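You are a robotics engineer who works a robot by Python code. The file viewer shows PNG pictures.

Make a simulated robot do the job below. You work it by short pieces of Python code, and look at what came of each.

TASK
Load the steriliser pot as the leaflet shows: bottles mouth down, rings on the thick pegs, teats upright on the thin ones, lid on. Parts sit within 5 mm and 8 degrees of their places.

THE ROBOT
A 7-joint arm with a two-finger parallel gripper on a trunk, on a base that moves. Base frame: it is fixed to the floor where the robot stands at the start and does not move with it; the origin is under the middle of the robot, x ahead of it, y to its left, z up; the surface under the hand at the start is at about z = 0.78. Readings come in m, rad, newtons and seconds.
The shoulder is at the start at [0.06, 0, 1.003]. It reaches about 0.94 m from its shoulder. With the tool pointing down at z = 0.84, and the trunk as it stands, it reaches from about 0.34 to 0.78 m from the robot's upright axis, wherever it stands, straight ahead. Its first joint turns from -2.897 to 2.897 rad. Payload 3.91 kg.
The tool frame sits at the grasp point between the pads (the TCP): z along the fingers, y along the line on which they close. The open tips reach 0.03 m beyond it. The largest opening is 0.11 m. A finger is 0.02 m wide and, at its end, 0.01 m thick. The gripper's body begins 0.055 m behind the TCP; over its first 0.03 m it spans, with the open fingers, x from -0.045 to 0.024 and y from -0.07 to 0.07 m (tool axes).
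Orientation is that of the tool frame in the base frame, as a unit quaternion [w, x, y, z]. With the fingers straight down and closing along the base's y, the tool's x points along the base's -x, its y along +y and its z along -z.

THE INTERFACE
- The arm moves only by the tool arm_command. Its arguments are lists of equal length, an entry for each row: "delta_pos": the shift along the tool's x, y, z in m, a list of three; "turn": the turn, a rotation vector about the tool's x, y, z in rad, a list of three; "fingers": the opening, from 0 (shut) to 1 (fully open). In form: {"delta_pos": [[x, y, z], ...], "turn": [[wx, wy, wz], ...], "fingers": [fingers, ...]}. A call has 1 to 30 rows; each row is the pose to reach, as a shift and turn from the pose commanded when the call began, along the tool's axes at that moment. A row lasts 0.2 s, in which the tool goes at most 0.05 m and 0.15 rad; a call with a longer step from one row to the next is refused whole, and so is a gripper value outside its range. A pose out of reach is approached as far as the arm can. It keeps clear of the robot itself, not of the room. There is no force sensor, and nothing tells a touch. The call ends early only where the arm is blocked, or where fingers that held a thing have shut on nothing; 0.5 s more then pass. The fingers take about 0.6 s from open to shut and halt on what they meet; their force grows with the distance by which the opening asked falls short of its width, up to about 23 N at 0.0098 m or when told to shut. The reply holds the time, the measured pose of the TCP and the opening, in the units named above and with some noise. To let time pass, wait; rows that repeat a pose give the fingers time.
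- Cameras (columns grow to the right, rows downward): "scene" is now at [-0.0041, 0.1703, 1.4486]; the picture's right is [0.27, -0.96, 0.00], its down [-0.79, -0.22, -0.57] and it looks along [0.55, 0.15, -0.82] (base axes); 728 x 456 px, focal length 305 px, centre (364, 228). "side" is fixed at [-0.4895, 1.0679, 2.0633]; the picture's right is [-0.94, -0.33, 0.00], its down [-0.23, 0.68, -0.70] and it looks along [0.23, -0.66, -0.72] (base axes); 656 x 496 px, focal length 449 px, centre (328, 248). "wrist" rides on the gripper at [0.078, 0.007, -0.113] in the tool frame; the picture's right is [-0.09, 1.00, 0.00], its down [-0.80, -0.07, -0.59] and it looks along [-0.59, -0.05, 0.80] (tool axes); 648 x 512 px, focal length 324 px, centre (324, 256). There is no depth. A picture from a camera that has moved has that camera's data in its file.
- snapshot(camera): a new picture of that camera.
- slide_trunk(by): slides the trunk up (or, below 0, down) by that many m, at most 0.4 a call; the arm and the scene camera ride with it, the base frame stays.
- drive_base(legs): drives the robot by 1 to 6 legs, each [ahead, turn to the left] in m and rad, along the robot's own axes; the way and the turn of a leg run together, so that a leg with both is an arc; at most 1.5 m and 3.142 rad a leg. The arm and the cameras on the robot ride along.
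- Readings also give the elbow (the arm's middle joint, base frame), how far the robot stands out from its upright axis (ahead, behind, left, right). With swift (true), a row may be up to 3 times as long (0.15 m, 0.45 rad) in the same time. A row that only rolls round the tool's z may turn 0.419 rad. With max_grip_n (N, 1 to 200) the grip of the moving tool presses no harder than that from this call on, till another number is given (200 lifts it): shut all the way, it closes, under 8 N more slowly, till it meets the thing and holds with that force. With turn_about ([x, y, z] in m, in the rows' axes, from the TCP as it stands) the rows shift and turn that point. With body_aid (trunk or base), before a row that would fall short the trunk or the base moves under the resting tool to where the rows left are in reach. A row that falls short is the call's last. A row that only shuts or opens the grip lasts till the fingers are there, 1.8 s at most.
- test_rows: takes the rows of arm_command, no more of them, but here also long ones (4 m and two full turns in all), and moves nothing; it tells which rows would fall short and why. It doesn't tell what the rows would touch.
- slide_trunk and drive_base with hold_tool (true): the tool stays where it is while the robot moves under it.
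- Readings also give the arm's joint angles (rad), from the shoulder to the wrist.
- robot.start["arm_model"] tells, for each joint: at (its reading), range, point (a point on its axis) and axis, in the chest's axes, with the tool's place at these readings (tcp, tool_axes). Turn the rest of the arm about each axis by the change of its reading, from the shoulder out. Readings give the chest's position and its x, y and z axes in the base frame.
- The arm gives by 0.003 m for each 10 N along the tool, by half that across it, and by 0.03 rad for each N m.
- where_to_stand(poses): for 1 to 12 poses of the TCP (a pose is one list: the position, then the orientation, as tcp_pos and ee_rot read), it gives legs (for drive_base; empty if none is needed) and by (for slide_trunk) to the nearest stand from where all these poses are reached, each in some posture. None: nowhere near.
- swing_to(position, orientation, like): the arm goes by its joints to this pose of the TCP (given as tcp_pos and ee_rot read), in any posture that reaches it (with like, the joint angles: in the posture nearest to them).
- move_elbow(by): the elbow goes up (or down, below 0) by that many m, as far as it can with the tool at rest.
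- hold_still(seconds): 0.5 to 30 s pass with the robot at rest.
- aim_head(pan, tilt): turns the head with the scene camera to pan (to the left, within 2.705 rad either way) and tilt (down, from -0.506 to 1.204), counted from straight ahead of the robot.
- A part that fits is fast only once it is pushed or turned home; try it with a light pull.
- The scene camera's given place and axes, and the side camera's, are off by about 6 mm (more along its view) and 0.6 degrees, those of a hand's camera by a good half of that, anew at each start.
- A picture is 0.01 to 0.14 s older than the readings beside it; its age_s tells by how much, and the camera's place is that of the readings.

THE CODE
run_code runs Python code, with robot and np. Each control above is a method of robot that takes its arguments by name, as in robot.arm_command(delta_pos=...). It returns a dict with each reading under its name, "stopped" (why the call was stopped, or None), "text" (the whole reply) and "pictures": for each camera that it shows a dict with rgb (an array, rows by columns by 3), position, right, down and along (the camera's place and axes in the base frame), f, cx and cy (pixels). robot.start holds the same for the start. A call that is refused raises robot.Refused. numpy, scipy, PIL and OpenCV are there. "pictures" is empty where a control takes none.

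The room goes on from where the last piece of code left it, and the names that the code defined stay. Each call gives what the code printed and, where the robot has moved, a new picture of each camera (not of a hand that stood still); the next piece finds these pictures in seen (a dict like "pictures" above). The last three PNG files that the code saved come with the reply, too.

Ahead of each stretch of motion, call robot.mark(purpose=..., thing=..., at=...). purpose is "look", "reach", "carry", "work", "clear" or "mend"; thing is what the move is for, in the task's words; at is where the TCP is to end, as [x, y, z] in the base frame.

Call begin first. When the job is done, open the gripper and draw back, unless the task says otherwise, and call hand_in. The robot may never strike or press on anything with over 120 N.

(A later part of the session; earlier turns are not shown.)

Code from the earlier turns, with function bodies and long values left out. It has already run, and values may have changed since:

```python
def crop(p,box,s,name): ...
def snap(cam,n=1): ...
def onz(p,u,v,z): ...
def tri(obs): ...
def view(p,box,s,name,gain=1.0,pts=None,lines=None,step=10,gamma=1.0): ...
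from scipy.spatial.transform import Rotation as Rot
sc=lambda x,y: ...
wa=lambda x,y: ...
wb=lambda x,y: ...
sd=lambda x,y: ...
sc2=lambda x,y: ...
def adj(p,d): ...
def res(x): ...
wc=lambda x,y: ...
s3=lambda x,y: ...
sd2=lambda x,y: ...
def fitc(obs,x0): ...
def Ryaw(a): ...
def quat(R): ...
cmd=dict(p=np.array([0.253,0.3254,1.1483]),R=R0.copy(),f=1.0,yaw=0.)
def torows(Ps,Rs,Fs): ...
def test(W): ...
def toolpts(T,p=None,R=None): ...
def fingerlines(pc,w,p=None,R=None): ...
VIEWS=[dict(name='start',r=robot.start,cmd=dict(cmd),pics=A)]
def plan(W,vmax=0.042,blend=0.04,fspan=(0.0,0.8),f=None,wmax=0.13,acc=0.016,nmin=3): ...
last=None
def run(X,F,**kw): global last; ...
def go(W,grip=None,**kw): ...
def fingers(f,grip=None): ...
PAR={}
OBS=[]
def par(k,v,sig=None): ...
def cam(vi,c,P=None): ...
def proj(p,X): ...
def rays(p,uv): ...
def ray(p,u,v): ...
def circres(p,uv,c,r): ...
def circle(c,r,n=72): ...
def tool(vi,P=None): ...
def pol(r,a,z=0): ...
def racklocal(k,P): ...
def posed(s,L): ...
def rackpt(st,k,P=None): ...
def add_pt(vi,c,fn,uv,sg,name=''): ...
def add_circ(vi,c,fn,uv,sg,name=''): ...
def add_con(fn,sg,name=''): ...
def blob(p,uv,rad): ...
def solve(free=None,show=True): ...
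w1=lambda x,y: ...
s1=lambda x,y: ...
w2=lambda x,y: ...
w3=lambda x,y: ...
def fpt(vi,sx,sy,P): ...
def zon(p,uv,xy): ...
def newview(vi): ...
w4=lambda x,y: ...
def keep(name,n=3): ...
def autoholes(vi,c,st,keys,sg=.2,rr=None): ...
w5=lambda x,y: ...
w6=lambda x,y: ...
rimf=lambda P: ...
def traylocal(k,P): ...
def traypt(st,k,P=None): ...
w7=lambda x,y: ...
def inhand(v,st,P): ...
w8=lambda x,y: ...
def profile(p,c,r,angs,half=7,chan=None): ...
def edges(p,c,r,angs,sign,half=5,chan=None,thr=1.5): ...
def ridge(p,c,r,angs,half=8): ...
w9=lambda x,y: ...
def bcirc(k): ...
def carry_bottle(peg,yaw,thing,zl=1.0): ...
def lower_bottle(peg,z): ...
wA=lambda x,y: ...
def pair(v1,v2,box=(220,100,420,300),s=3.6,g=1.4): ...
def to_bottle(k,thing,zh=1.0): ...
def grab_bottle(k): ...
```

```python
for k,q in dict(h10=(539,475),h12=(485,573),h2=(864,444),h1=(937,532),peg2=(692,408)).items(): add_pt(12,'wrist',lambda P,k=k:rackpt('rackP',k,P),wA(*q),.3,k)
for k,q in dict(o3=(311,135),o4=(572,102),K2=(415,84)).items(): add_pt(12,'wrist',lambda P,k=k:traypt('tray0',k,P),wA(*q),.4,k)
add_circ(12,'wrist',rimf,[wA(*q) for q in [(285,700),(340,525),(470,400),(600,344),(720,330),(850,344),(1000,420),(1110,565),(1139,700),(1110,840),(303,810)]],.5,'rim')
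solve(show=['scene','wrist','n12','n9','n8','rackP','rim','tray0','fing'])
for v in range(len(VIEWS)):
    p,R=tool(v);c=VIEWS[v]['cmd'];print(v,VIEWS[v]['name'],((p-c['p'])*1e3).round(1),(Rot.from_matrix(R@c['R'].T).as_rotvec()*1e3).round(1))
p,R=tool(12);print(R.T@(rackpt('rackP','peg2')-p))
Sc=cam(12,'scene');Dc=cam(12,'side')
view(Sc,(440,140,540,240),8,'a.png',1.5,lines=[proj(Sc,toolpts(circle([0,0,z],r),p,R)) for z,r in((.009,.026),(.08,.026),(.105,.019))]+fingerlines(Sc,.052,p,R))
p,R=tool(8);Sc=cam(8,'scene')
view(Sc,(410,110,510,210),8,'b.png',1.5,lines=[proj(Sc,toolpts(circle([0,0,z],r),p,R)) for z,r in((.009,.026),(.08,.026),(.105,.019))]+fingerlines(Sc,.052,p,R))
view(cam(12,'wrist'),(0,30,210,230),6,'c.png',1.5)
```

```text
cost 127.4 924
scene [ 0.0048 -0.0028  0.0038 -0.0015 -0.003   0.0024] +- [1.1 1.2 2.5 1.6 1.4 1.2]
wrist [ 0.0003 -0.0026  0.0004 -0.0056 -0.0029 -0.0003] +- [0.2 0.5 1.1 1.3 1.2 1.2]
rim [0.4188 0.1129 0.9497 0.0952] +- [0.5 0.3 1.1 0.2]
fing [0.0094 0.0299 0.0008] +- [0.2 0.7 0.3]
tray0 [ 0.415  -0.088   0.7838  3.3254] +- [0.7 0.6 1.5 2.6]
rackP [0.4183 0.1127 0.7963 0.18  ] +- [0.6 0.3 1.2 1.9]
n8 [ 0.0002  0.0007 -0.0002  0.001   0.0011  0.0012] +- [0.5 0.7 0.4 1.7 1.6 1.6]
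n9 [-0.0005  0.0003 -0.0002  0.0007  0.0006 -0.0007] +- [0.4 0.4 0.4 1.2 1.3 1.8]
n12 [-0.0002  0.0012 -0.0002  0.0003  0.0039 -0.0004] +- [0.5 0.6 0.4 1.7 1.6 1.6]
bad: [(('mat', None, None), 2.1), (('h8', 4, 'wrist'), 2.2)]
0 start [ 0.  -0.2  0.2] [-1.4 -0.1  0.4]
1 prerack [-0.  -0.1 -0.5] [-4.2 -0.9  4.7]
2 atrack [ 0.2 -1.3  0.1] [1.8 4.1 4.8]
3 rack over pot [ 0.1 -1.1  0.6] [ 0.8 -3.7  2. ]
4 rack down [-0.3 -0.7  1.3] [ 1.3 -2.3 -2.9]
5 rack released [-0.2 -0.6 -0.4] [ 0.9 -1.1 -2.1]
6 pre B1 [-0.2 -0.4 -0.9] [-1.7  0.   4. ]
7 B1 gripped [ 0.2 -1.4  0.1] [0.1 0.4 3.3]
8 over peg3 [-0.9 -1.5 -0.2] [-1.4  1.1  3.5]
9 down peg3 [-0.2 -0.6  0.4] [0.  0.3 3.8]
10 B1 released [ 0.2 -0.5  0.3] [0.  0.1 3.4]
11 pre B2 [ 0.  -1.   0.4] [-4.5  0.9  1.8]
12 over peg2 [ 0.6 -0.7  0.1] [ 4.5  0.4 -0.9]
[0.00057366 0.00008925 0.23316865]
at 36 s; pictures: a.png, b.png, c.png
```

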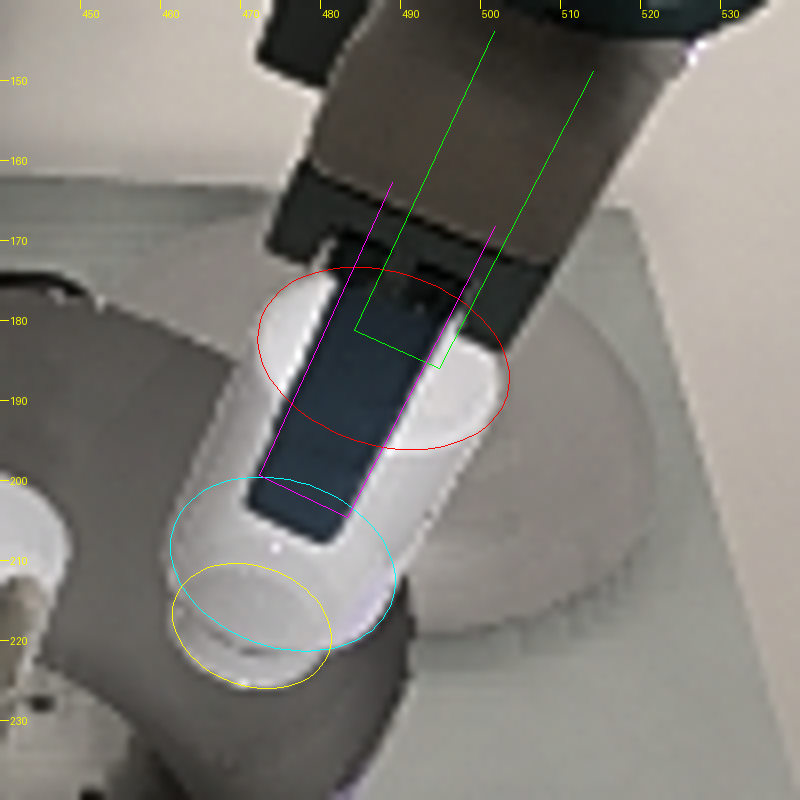

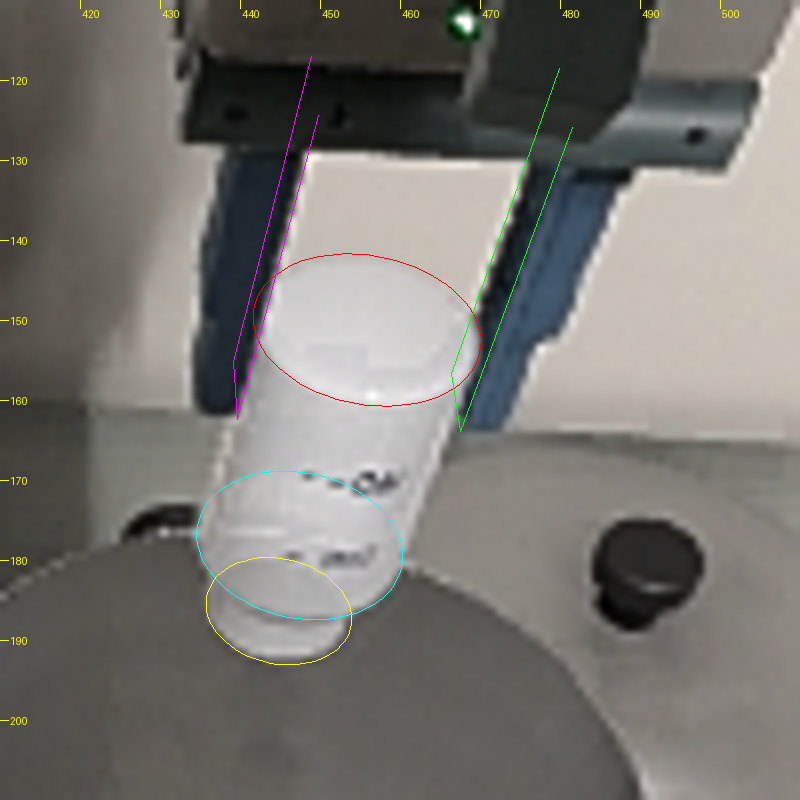

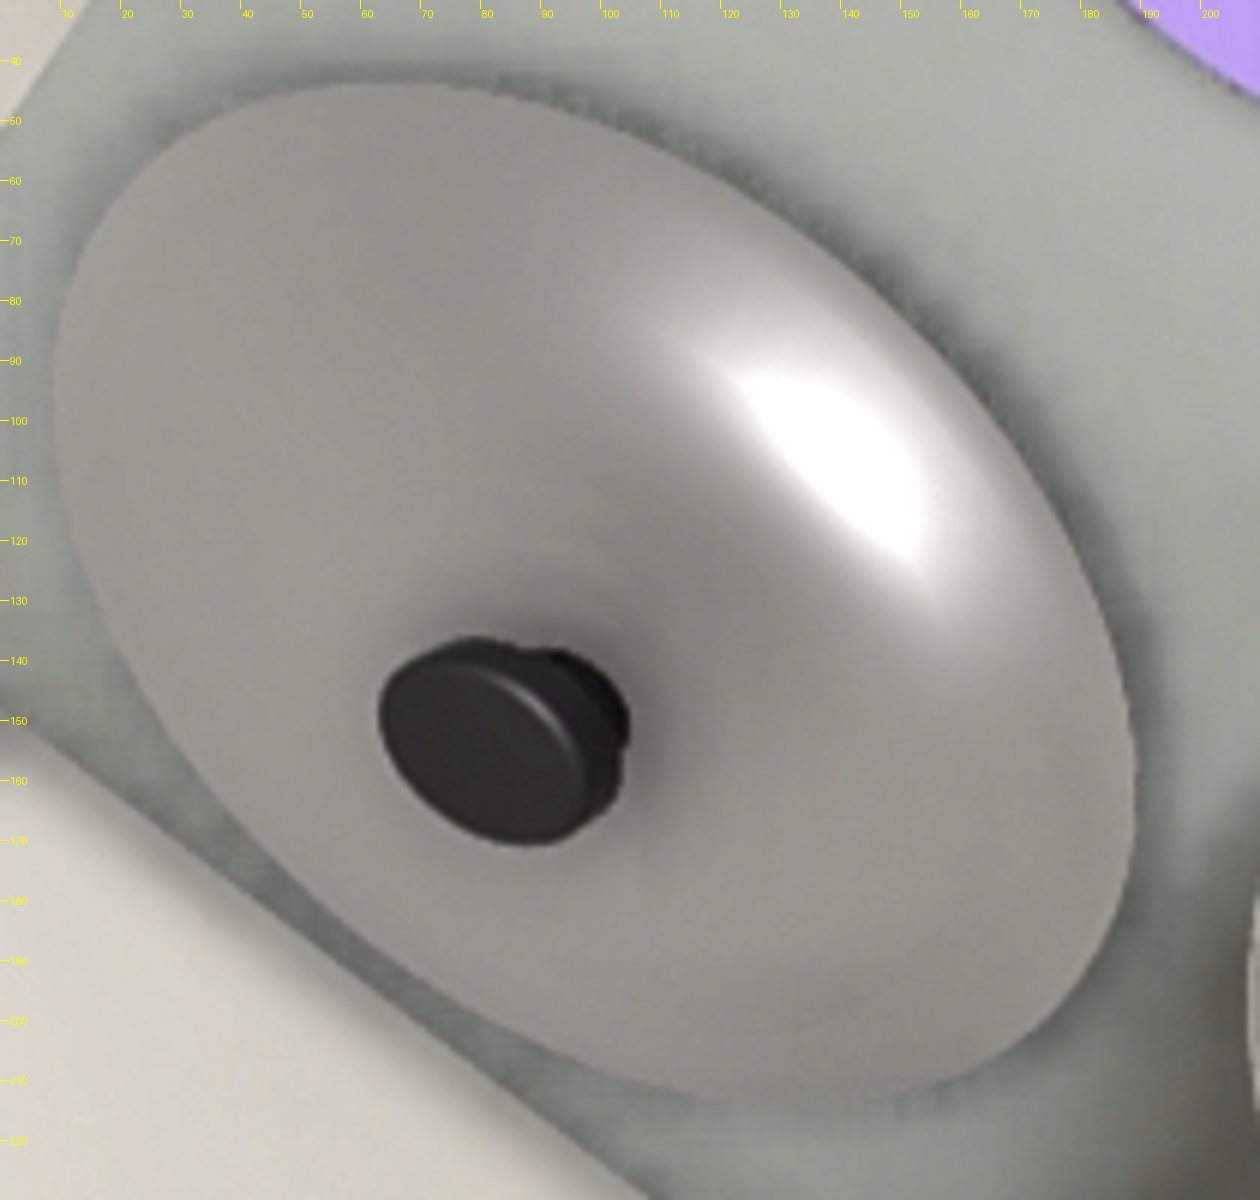

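```python
db=np.array([0,-.0008,0])
cmd['p']=cmd['p']+db
for v in VIEWS: v['cmd']['p']=v['cmd']['p']+db
OBS[:]=[o for o in OBS if o[0]!='mat']
solve(show=['wrist','rackP','rim','tray0','tc','m1'])
vi=lower_bottle('peg2',.9012)
```

```text
cost 118.3 923
wrist [ 0.0002 -0.0026  0.0006 -0.0057 -0.0026 -0.0003] +- [0.2 0.5 1.1 1.3 1.2 1.2]
m1 [0.4461 0.4593 0.7873] +- [0.8 0.6 1.4]
tc [ 0.3245 -0.1923  0.7797] +- [1.  1.3 1.9]
rim [0.4189 0.1125 0.9495 0.0952] +- [0.5 0.3 1.1 0.2]
tray0 [ 0.4153 -0.0886  0.783   3.3256] +- [0.7 0.6 1.5 2.5]
rackP [0.4184 0.1124 0.7961 0.1801] +- [0.5 0.3 1.2 1.9]
bad: [(('h8', 4, 'wrist'), 2.2)]
10 rows t 38.3 tcp [0.3995, 0.0606, 0.9011] err mm [-0.4  0.  -0.1] rot err deg [ 0.2  -0.28 -0.09] w 0.0513 chest [-0.0001, 0.0014, 1.0026]
view 13 down peg2
at 38 s; pictures: scene, wrist, side, a.png
```

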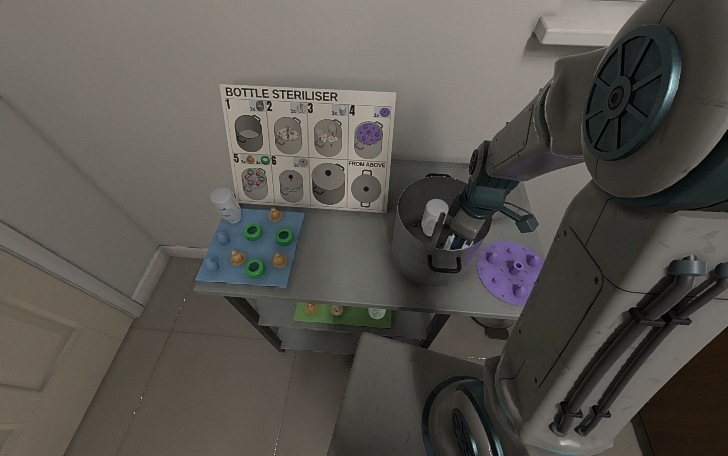

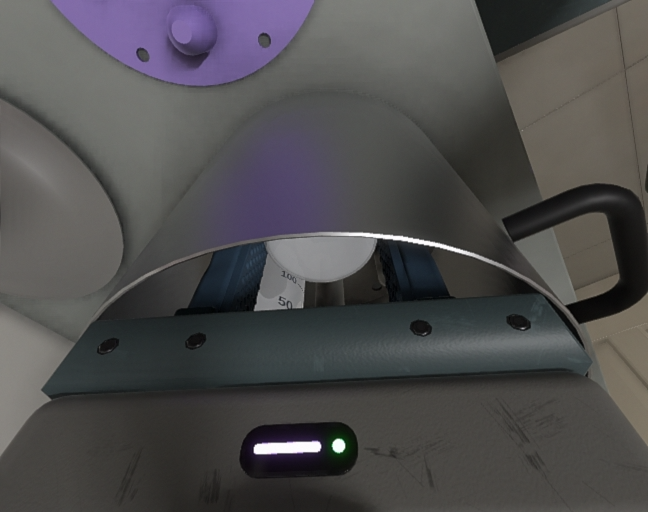

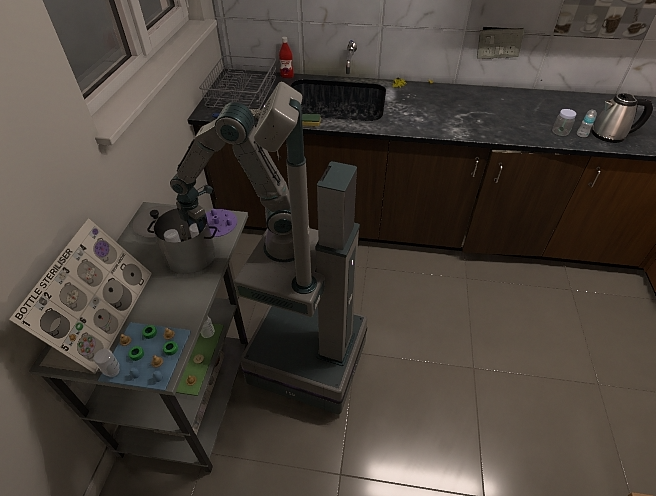

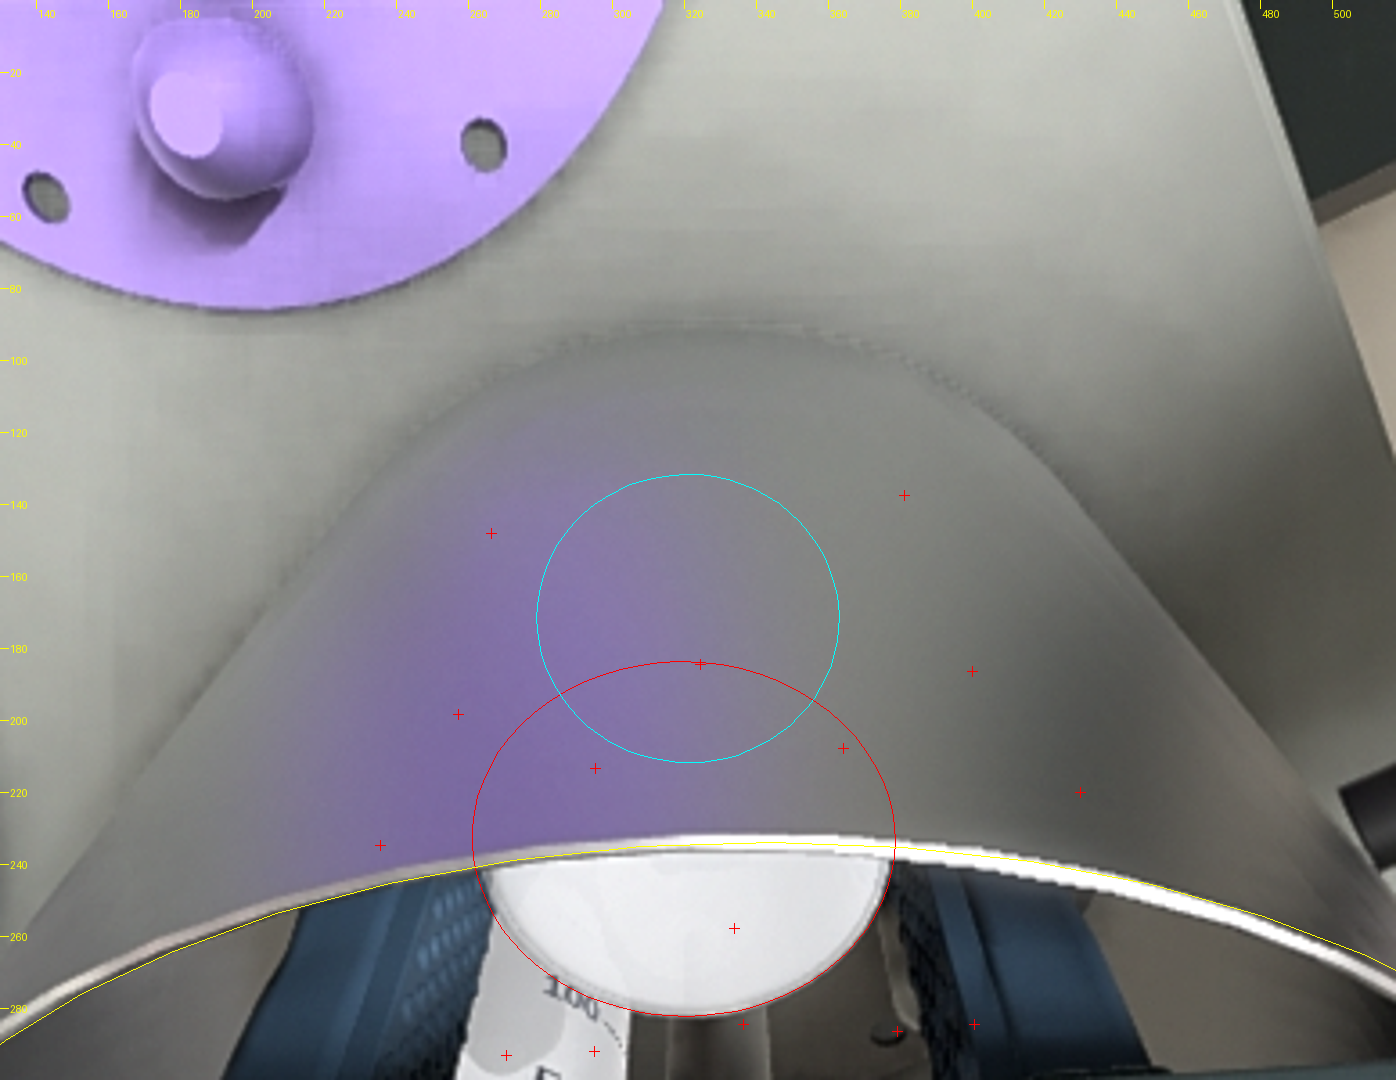

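```python
for k,q in dict(o3=(46,197),o4=(484,145),K2=(186,115)).items(): add_pt(13,'wrist',lambda P,k=k:traypt('tray0',k,P),wA(*q),.4,k)
add_circ(13,'wrist',rimf,[wA(*q) for q in [(10,1024),(200,935),(450,868),(700,843),(900,853),(1150,894),(1385,978)]],.8,'rim')
robot.mark(purpose='clear',thing='second bottle',at=[cmd['p'][0],cmd['p'][1],1.02])
fingers(.57)
vi=keep('B2 released');pair(13,14);import shutil;shutil.copy('a.png','b.png')
bx,by,bz=PAR['B3'];c=cmd['p']
X,F=plan([[c[0],c[1],1.04,cmd['yaw']],[bx,by,.985,10.5],[bx,by,.94,10.5]],blend=[.04,.04])
t=robot.test_rows(**torows(X[:,:3],[Ryaw(a) for a in X[:,3]],F))['text'];print(t)
if 'every row' in t: vi=to_bottle('B3','third bottle',zh=.985)
print(last['text'])
```

```text
1 rows t 38.9 tcp [0.3993, 0.0606, 0.9008] err mm [-0.6  0.  -0.4] rot err deg [ 0.2  -0.28 -0.09] w 0.0633 chest [0.0, 0.0015, 1.0026]
view 14 B2 released
every row is in reach
20 rows t 43.5 tcp [0.3773, 0.6338, 0.94] err mm [-0.4 -0.3  0. ] rot err deg [ 0.14 -0.22 -0.06] w 0.0731 chest [-0.0001, 0.0017, 1.0022]
view 15 pre B3
time: 43.5
tcp_pos: [0.3773, 0.6338, 0.94]
ee_rot: [0.002, -0.091, 0.996, 0.001]
width: 0.0731
joint angles: [-1.136, 1.105, -0.108, 0.564, 0.094, 1.475, 0.899]
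elbow: [0.2134, 0.3225, 1.1401]
joints allow a turn about the tool's z of: [2.269, -4.014]
trunk travel left (down, up): [-0.448, 0.162]
robot x, y, heading: [-0.0017, 0.0032, 0.005]
stands out: [0.43, 0.25, 0.693, 0.258]
chest position: [-0.0001, 0.0017, 1.0022]
chest axes: [[1.0, 0.0, -0.0001], [0.0, 1.0, -0.0004], [0.0001, 0.0004, 1.0]]
head pan, tilt: [0.271, 0.965]
at 43 s; pictures: scene, wrist, side, b.png, a.png
```

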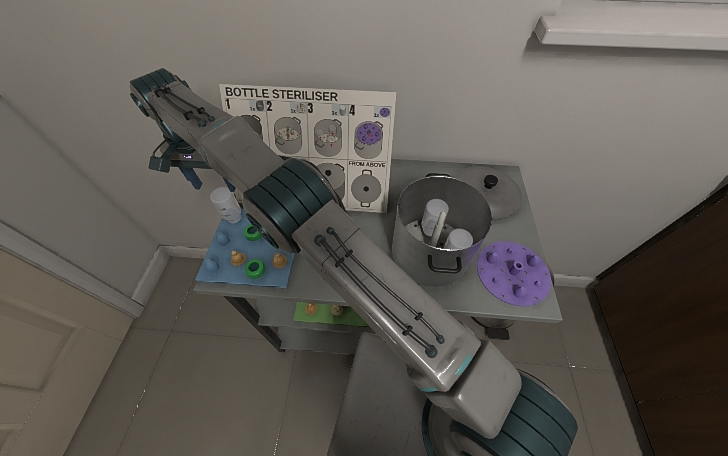

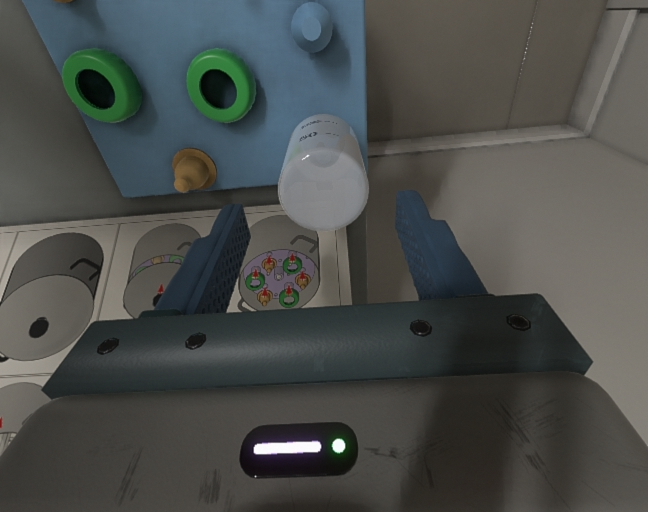

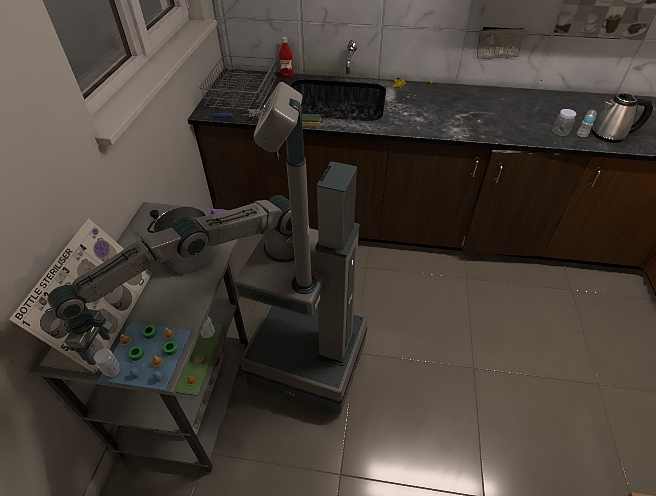

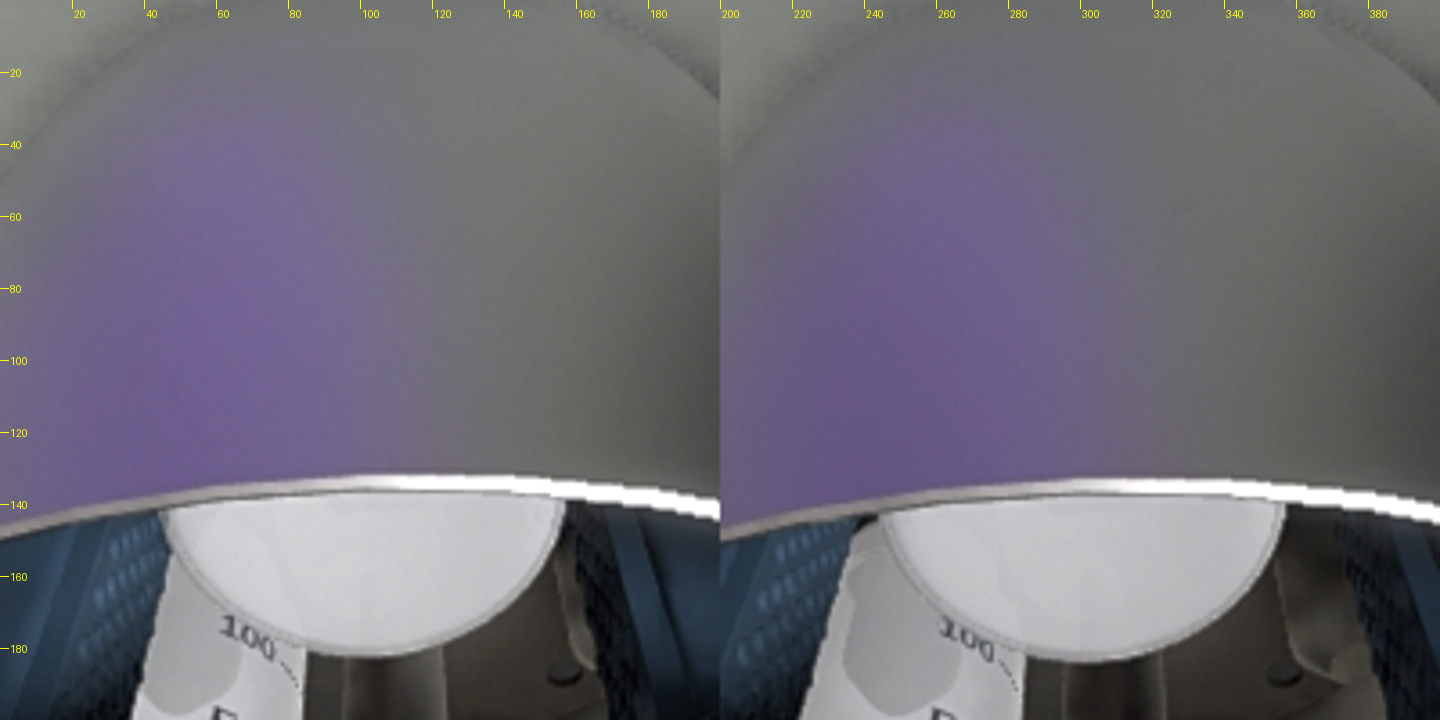

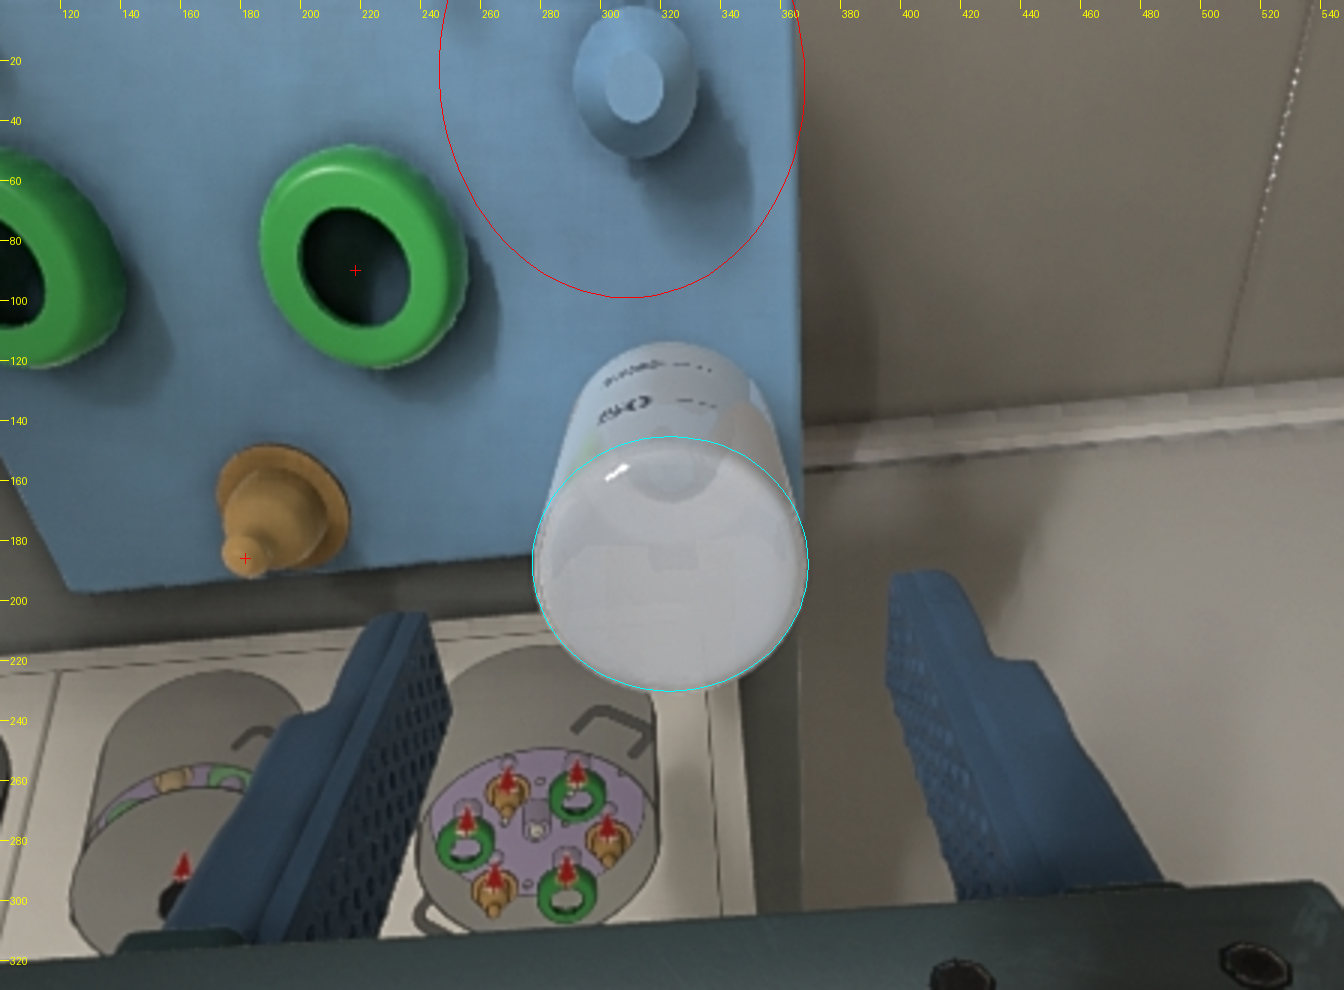

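```python
print('mat peg top',zon(cam(15,'wrist'),w9(634,87),PAR['B2'][:2]),zon(cam(12,'scene'),(221,234.5),PAR['B2'][:2]),tri([(cam(15,'wrist'),*w9(634,87)),(cam(12,'scene'),220,234)]))
for k,q in dict(R3=(356,268),T3=(245,556),m1=(70,592)).items(): add_pt(15,'wrist',lambda P,k=k:P[k],w9(*q),.6,k)
grab_bottle('B3')
g=rackpt('rackP','peg1');b=cmd['p'].copy();m=b[:2]+(g[:2]-b[:2])*.45
X,F=plan([[b[0],b[1],.995,10.5],[m[0],m[1],1.10,-20],[g[0],g[1],1.10,-49.7],[g[0],g[1],1.07,-49.7]],blend=[.05,.1,.03])
print(X[:7].round(3))
t=robot.test_rows(**torows(X[:,:3],[Ryaw(a) for a in X[:,3]],F))['text'];print(t)
if 'every row' in t: vi=carry_bottle('peg1',-49.7,'third bottle',zl=.995)
```

```text
mat peg top (np.float64(0.8358), 0.0001) (np.float64(0.8194), -0.003) (array([0.30567222, 0.61992142, 0.82263281]), [array([-0.6,  1. ]), array([-0.2,  0.1])])
5 rows t 44.8 tcp [0.3768, 0.6352, 0.8911] err mm [-0.9  1.1 -0.9] rot err deg [ 0.03 -0.34 -0.06] w 0.0703 chest [-0.0001, 0.0016, 1.0023]
1 rows t 46.5 tcp [0.3773, 0.6349, 0.891] err mm [-0.4  0.8 -1. ] rot err deg [-0.22 -0.14 -0.17] w 0.0513 chest [-0.0001, 0.0016, 1.0022]
[[ 0.378  0.634  0.901 10.5  ]
 [ 0.378  0.634  0.925 10.5  ]
 [ 0.378  0.632  0.964 10.228]
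 [ 0.378  0.614  0.999  7.672]
 [ 0.378  0.581  1.021  3.014]
 [ 0.379  0.545  1.038 -2.028]
 [ 0.379  0.51   1.055 -7.069]]
every row is in reach
18 rows t 50.4 tcp [0.3826, 0.1546, 1.0704] err mm [-0.2  0.3  0.4] rot err deg [-0.16  0.2  -0.1 ] w 0.0513 chest [-0.0001, 0.0014, 1.0029]
view 16 over peg1
at 50 s; pictures: scene, wrist, side, a.png
```

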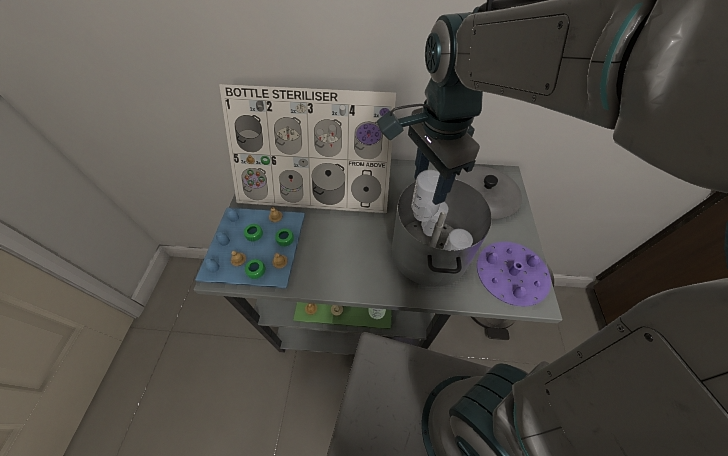

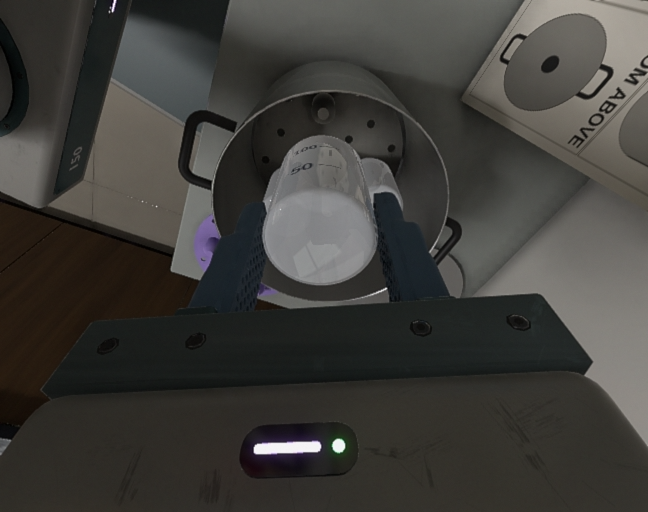

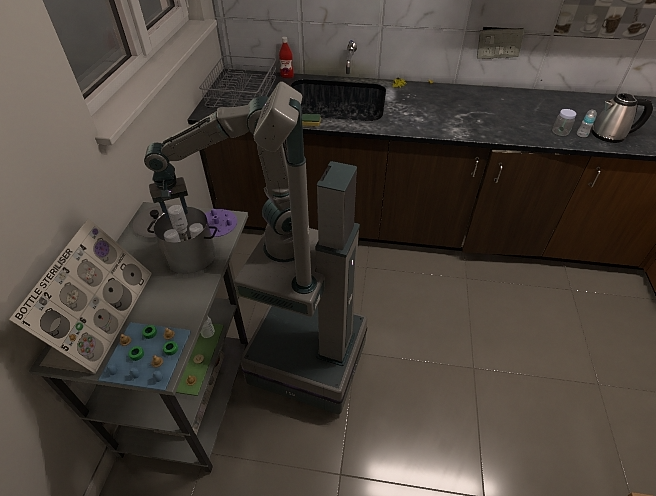

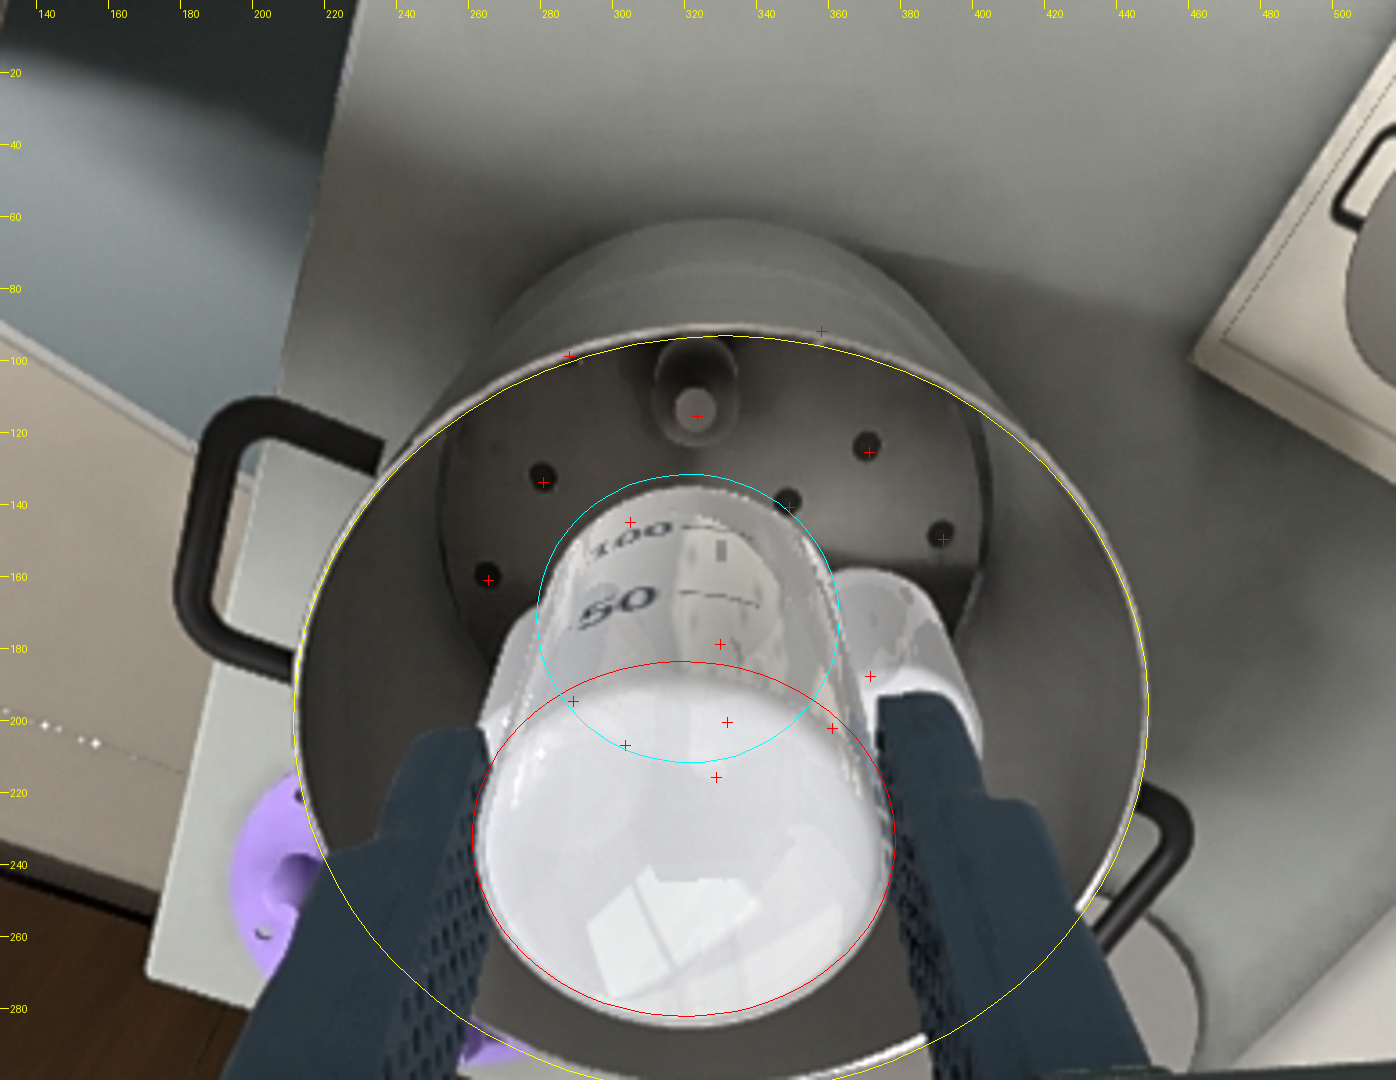

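```python
for k,q in dict(h2=(542,477),h3=(487,575),h6=(867,446),h8=(941,535),peg1=(695,409)).items(): add_pt(16,'wrist',lambda P,k=k:rackpt('rackP',k,P),wA(*q),.3,k)
add_circ(16,'wrist',rimf,[wA(*q) for q in [(297,700),(345,530),(470,400),(600,342),(730,327),(860,340),(1000,411),(1110,545),(1144,700),(1115,845)]],.6,'rim')
add_pt(16,'wrist',lambda P:P['dot'],blob(cam(16,'wrist'),(550.5,64),13),.25,'dot');add_pt(16,'wrist',lambda P:P['tc'],wA(145,977),.7,'tc')
solve(show=['wrist','n16','rackP','rim','tray0','traygeo','tc'])
p,R=tool(16);print(R.T@(rackpt('rackP','peg1')-p),(p-cmd['p'])*1e3)
g=rackpt('rackP','peg1')+R@[.0008,0,0]
go([[g[0],g[1],.9010,cmd['yaw']]],vmax=.03,acc=.007)
vi=keep('down peg1');pair(16,17)
```

```text
cost 139.9 1014
wrist [ 0.0002 -0.0026  0.0013 -0.0053 -0.0024 -0.0004] +- [0.2 0.5 0.9 1.2 1.1 1.1]
tc [ 0.3253 -0.1923  0.7789] +- [0.8 1.3 1.7]
rim [0.4193 0.1128 0.9488 0.0952] +- [0.4 0.3 1.  0.1]
traygeo [0.056  0.0262 0.056  0.0085 0.028  0.0748 0.0301] +- [0.3 0.6 0.3 0.6 0.2 0.3 0.7]
tray0 [ 0.4159 -0.0883  0.7822  3.3262] +- [0.6 0.5 1.4 2.3]
rackP [0.4187 0.1125 0.7956 0.1805] +- [0.4 0.3 1.  1.7]
n16 [ 0.0004 -0.0009  0.0015  0.001  -0.0029 -0.0002] +- [0.5 0.5 0.4 1.4 1.5 1.2]
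bad: [(('h8', 4, 'wrist'), 2.2)]
[-0.0001927   0.00107299  0.2336595 ] [-0.33684621 -0.19748327 -0.22294436]
10 rows t 52.7 tcp [0.3823, 0.1569, 0.9001] err mm [-0.3  1.9 -0.9] rot err deg [-0.21  0.1  -0.1 ] w 0.0513 chest [-0.0001, 0.0015, 1.0028]
view 17 down peg1
at 53 s; pictures: scene, wrist, side, a.png
```

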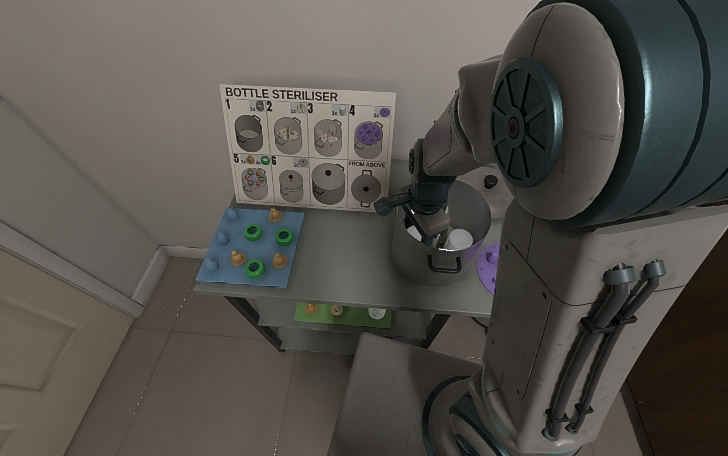

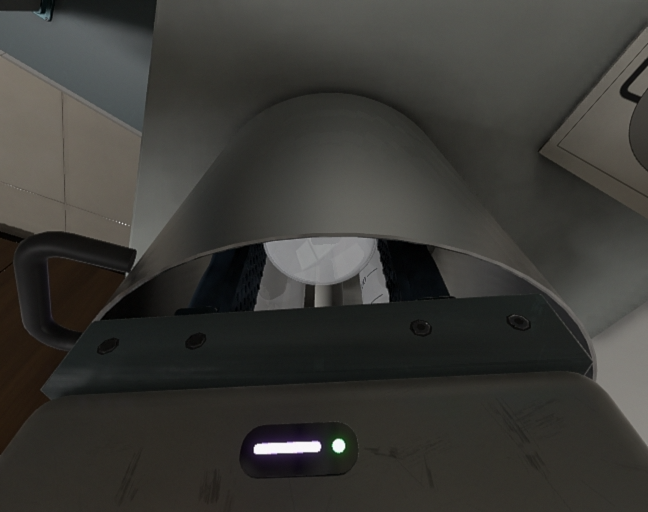

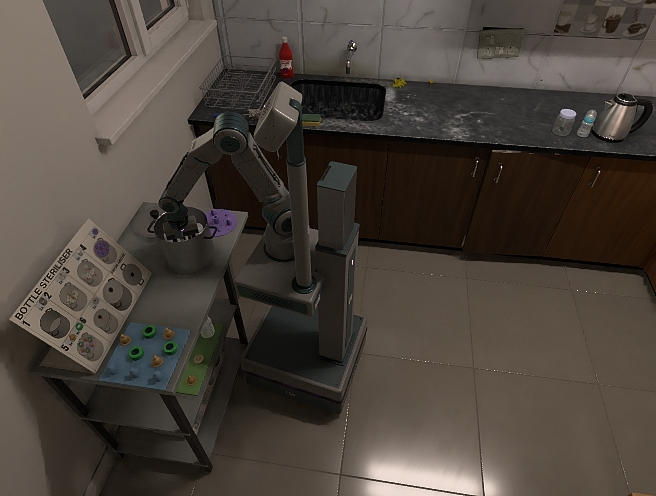

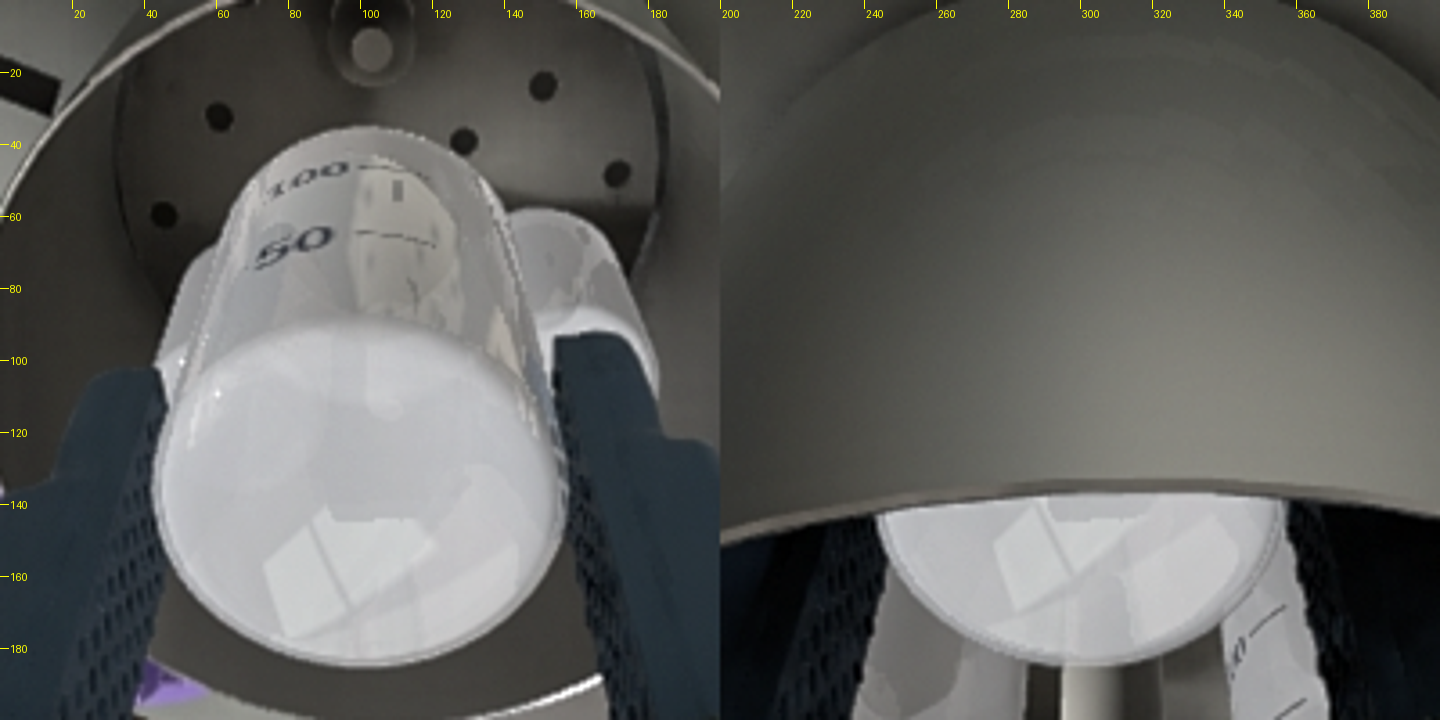

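```python
c=cmd['p'].copy()
robot.mark(purpose='clear',thing='third bottle',at=[c[0],c[1],1.015])
fingers(.57)
go([[c[0],c[1],1.015,cmd['yaw']]])
vi=keep('bottles in');Wc=cam(vi,'wrist');Sc=cam(vi,'scene')
tops=[np.r_[rackpt('rackP',k)[:2],.891] for k in('peg1','peg2','peg3')]
view(Wc,(130,60,518,330),3.6,'a.png',1.6,pts=[proj(Wc,rackpt('rackP','tip'))],lines=[proj(Wc,circle(t,.026)) for t in tops]+[proj(Wc,circle(PAR['rim'][:3],PAR['rim'][3]))],step=20)
view(Sc,(385,165,505,275),9,'b.png',1.6,pts=[proj(Sc,rackpt('rackP','tip'))],lines=[proj(Sc,circle(t,.026)) for t in tops]+[proj(Sc,circle(PAR['rim'][:3],PAR['rim'][3]))],step=20)
```

```text
1 rows t 53.3 tcp [0.3824, 0.157, 0.8997] err mm [-0.2  2.  -1.3] rot err deg [-0.21  0.1  -0.1 ] w 0.0629 chest [-0.0001, 0.0014, 1.0028]
6 rows t 54.8 tcp [0.3826, 0.1548, 1.0146] err mm [-0.  -0.2 -0.4] rot err deg [0.   0.   0.05] w 0.0629 chest [-0.0002, 0.0013, 1.0027]
view 18 bottles in
at 55 s; pictures: scene, wrist, side, a.png, b.png
```

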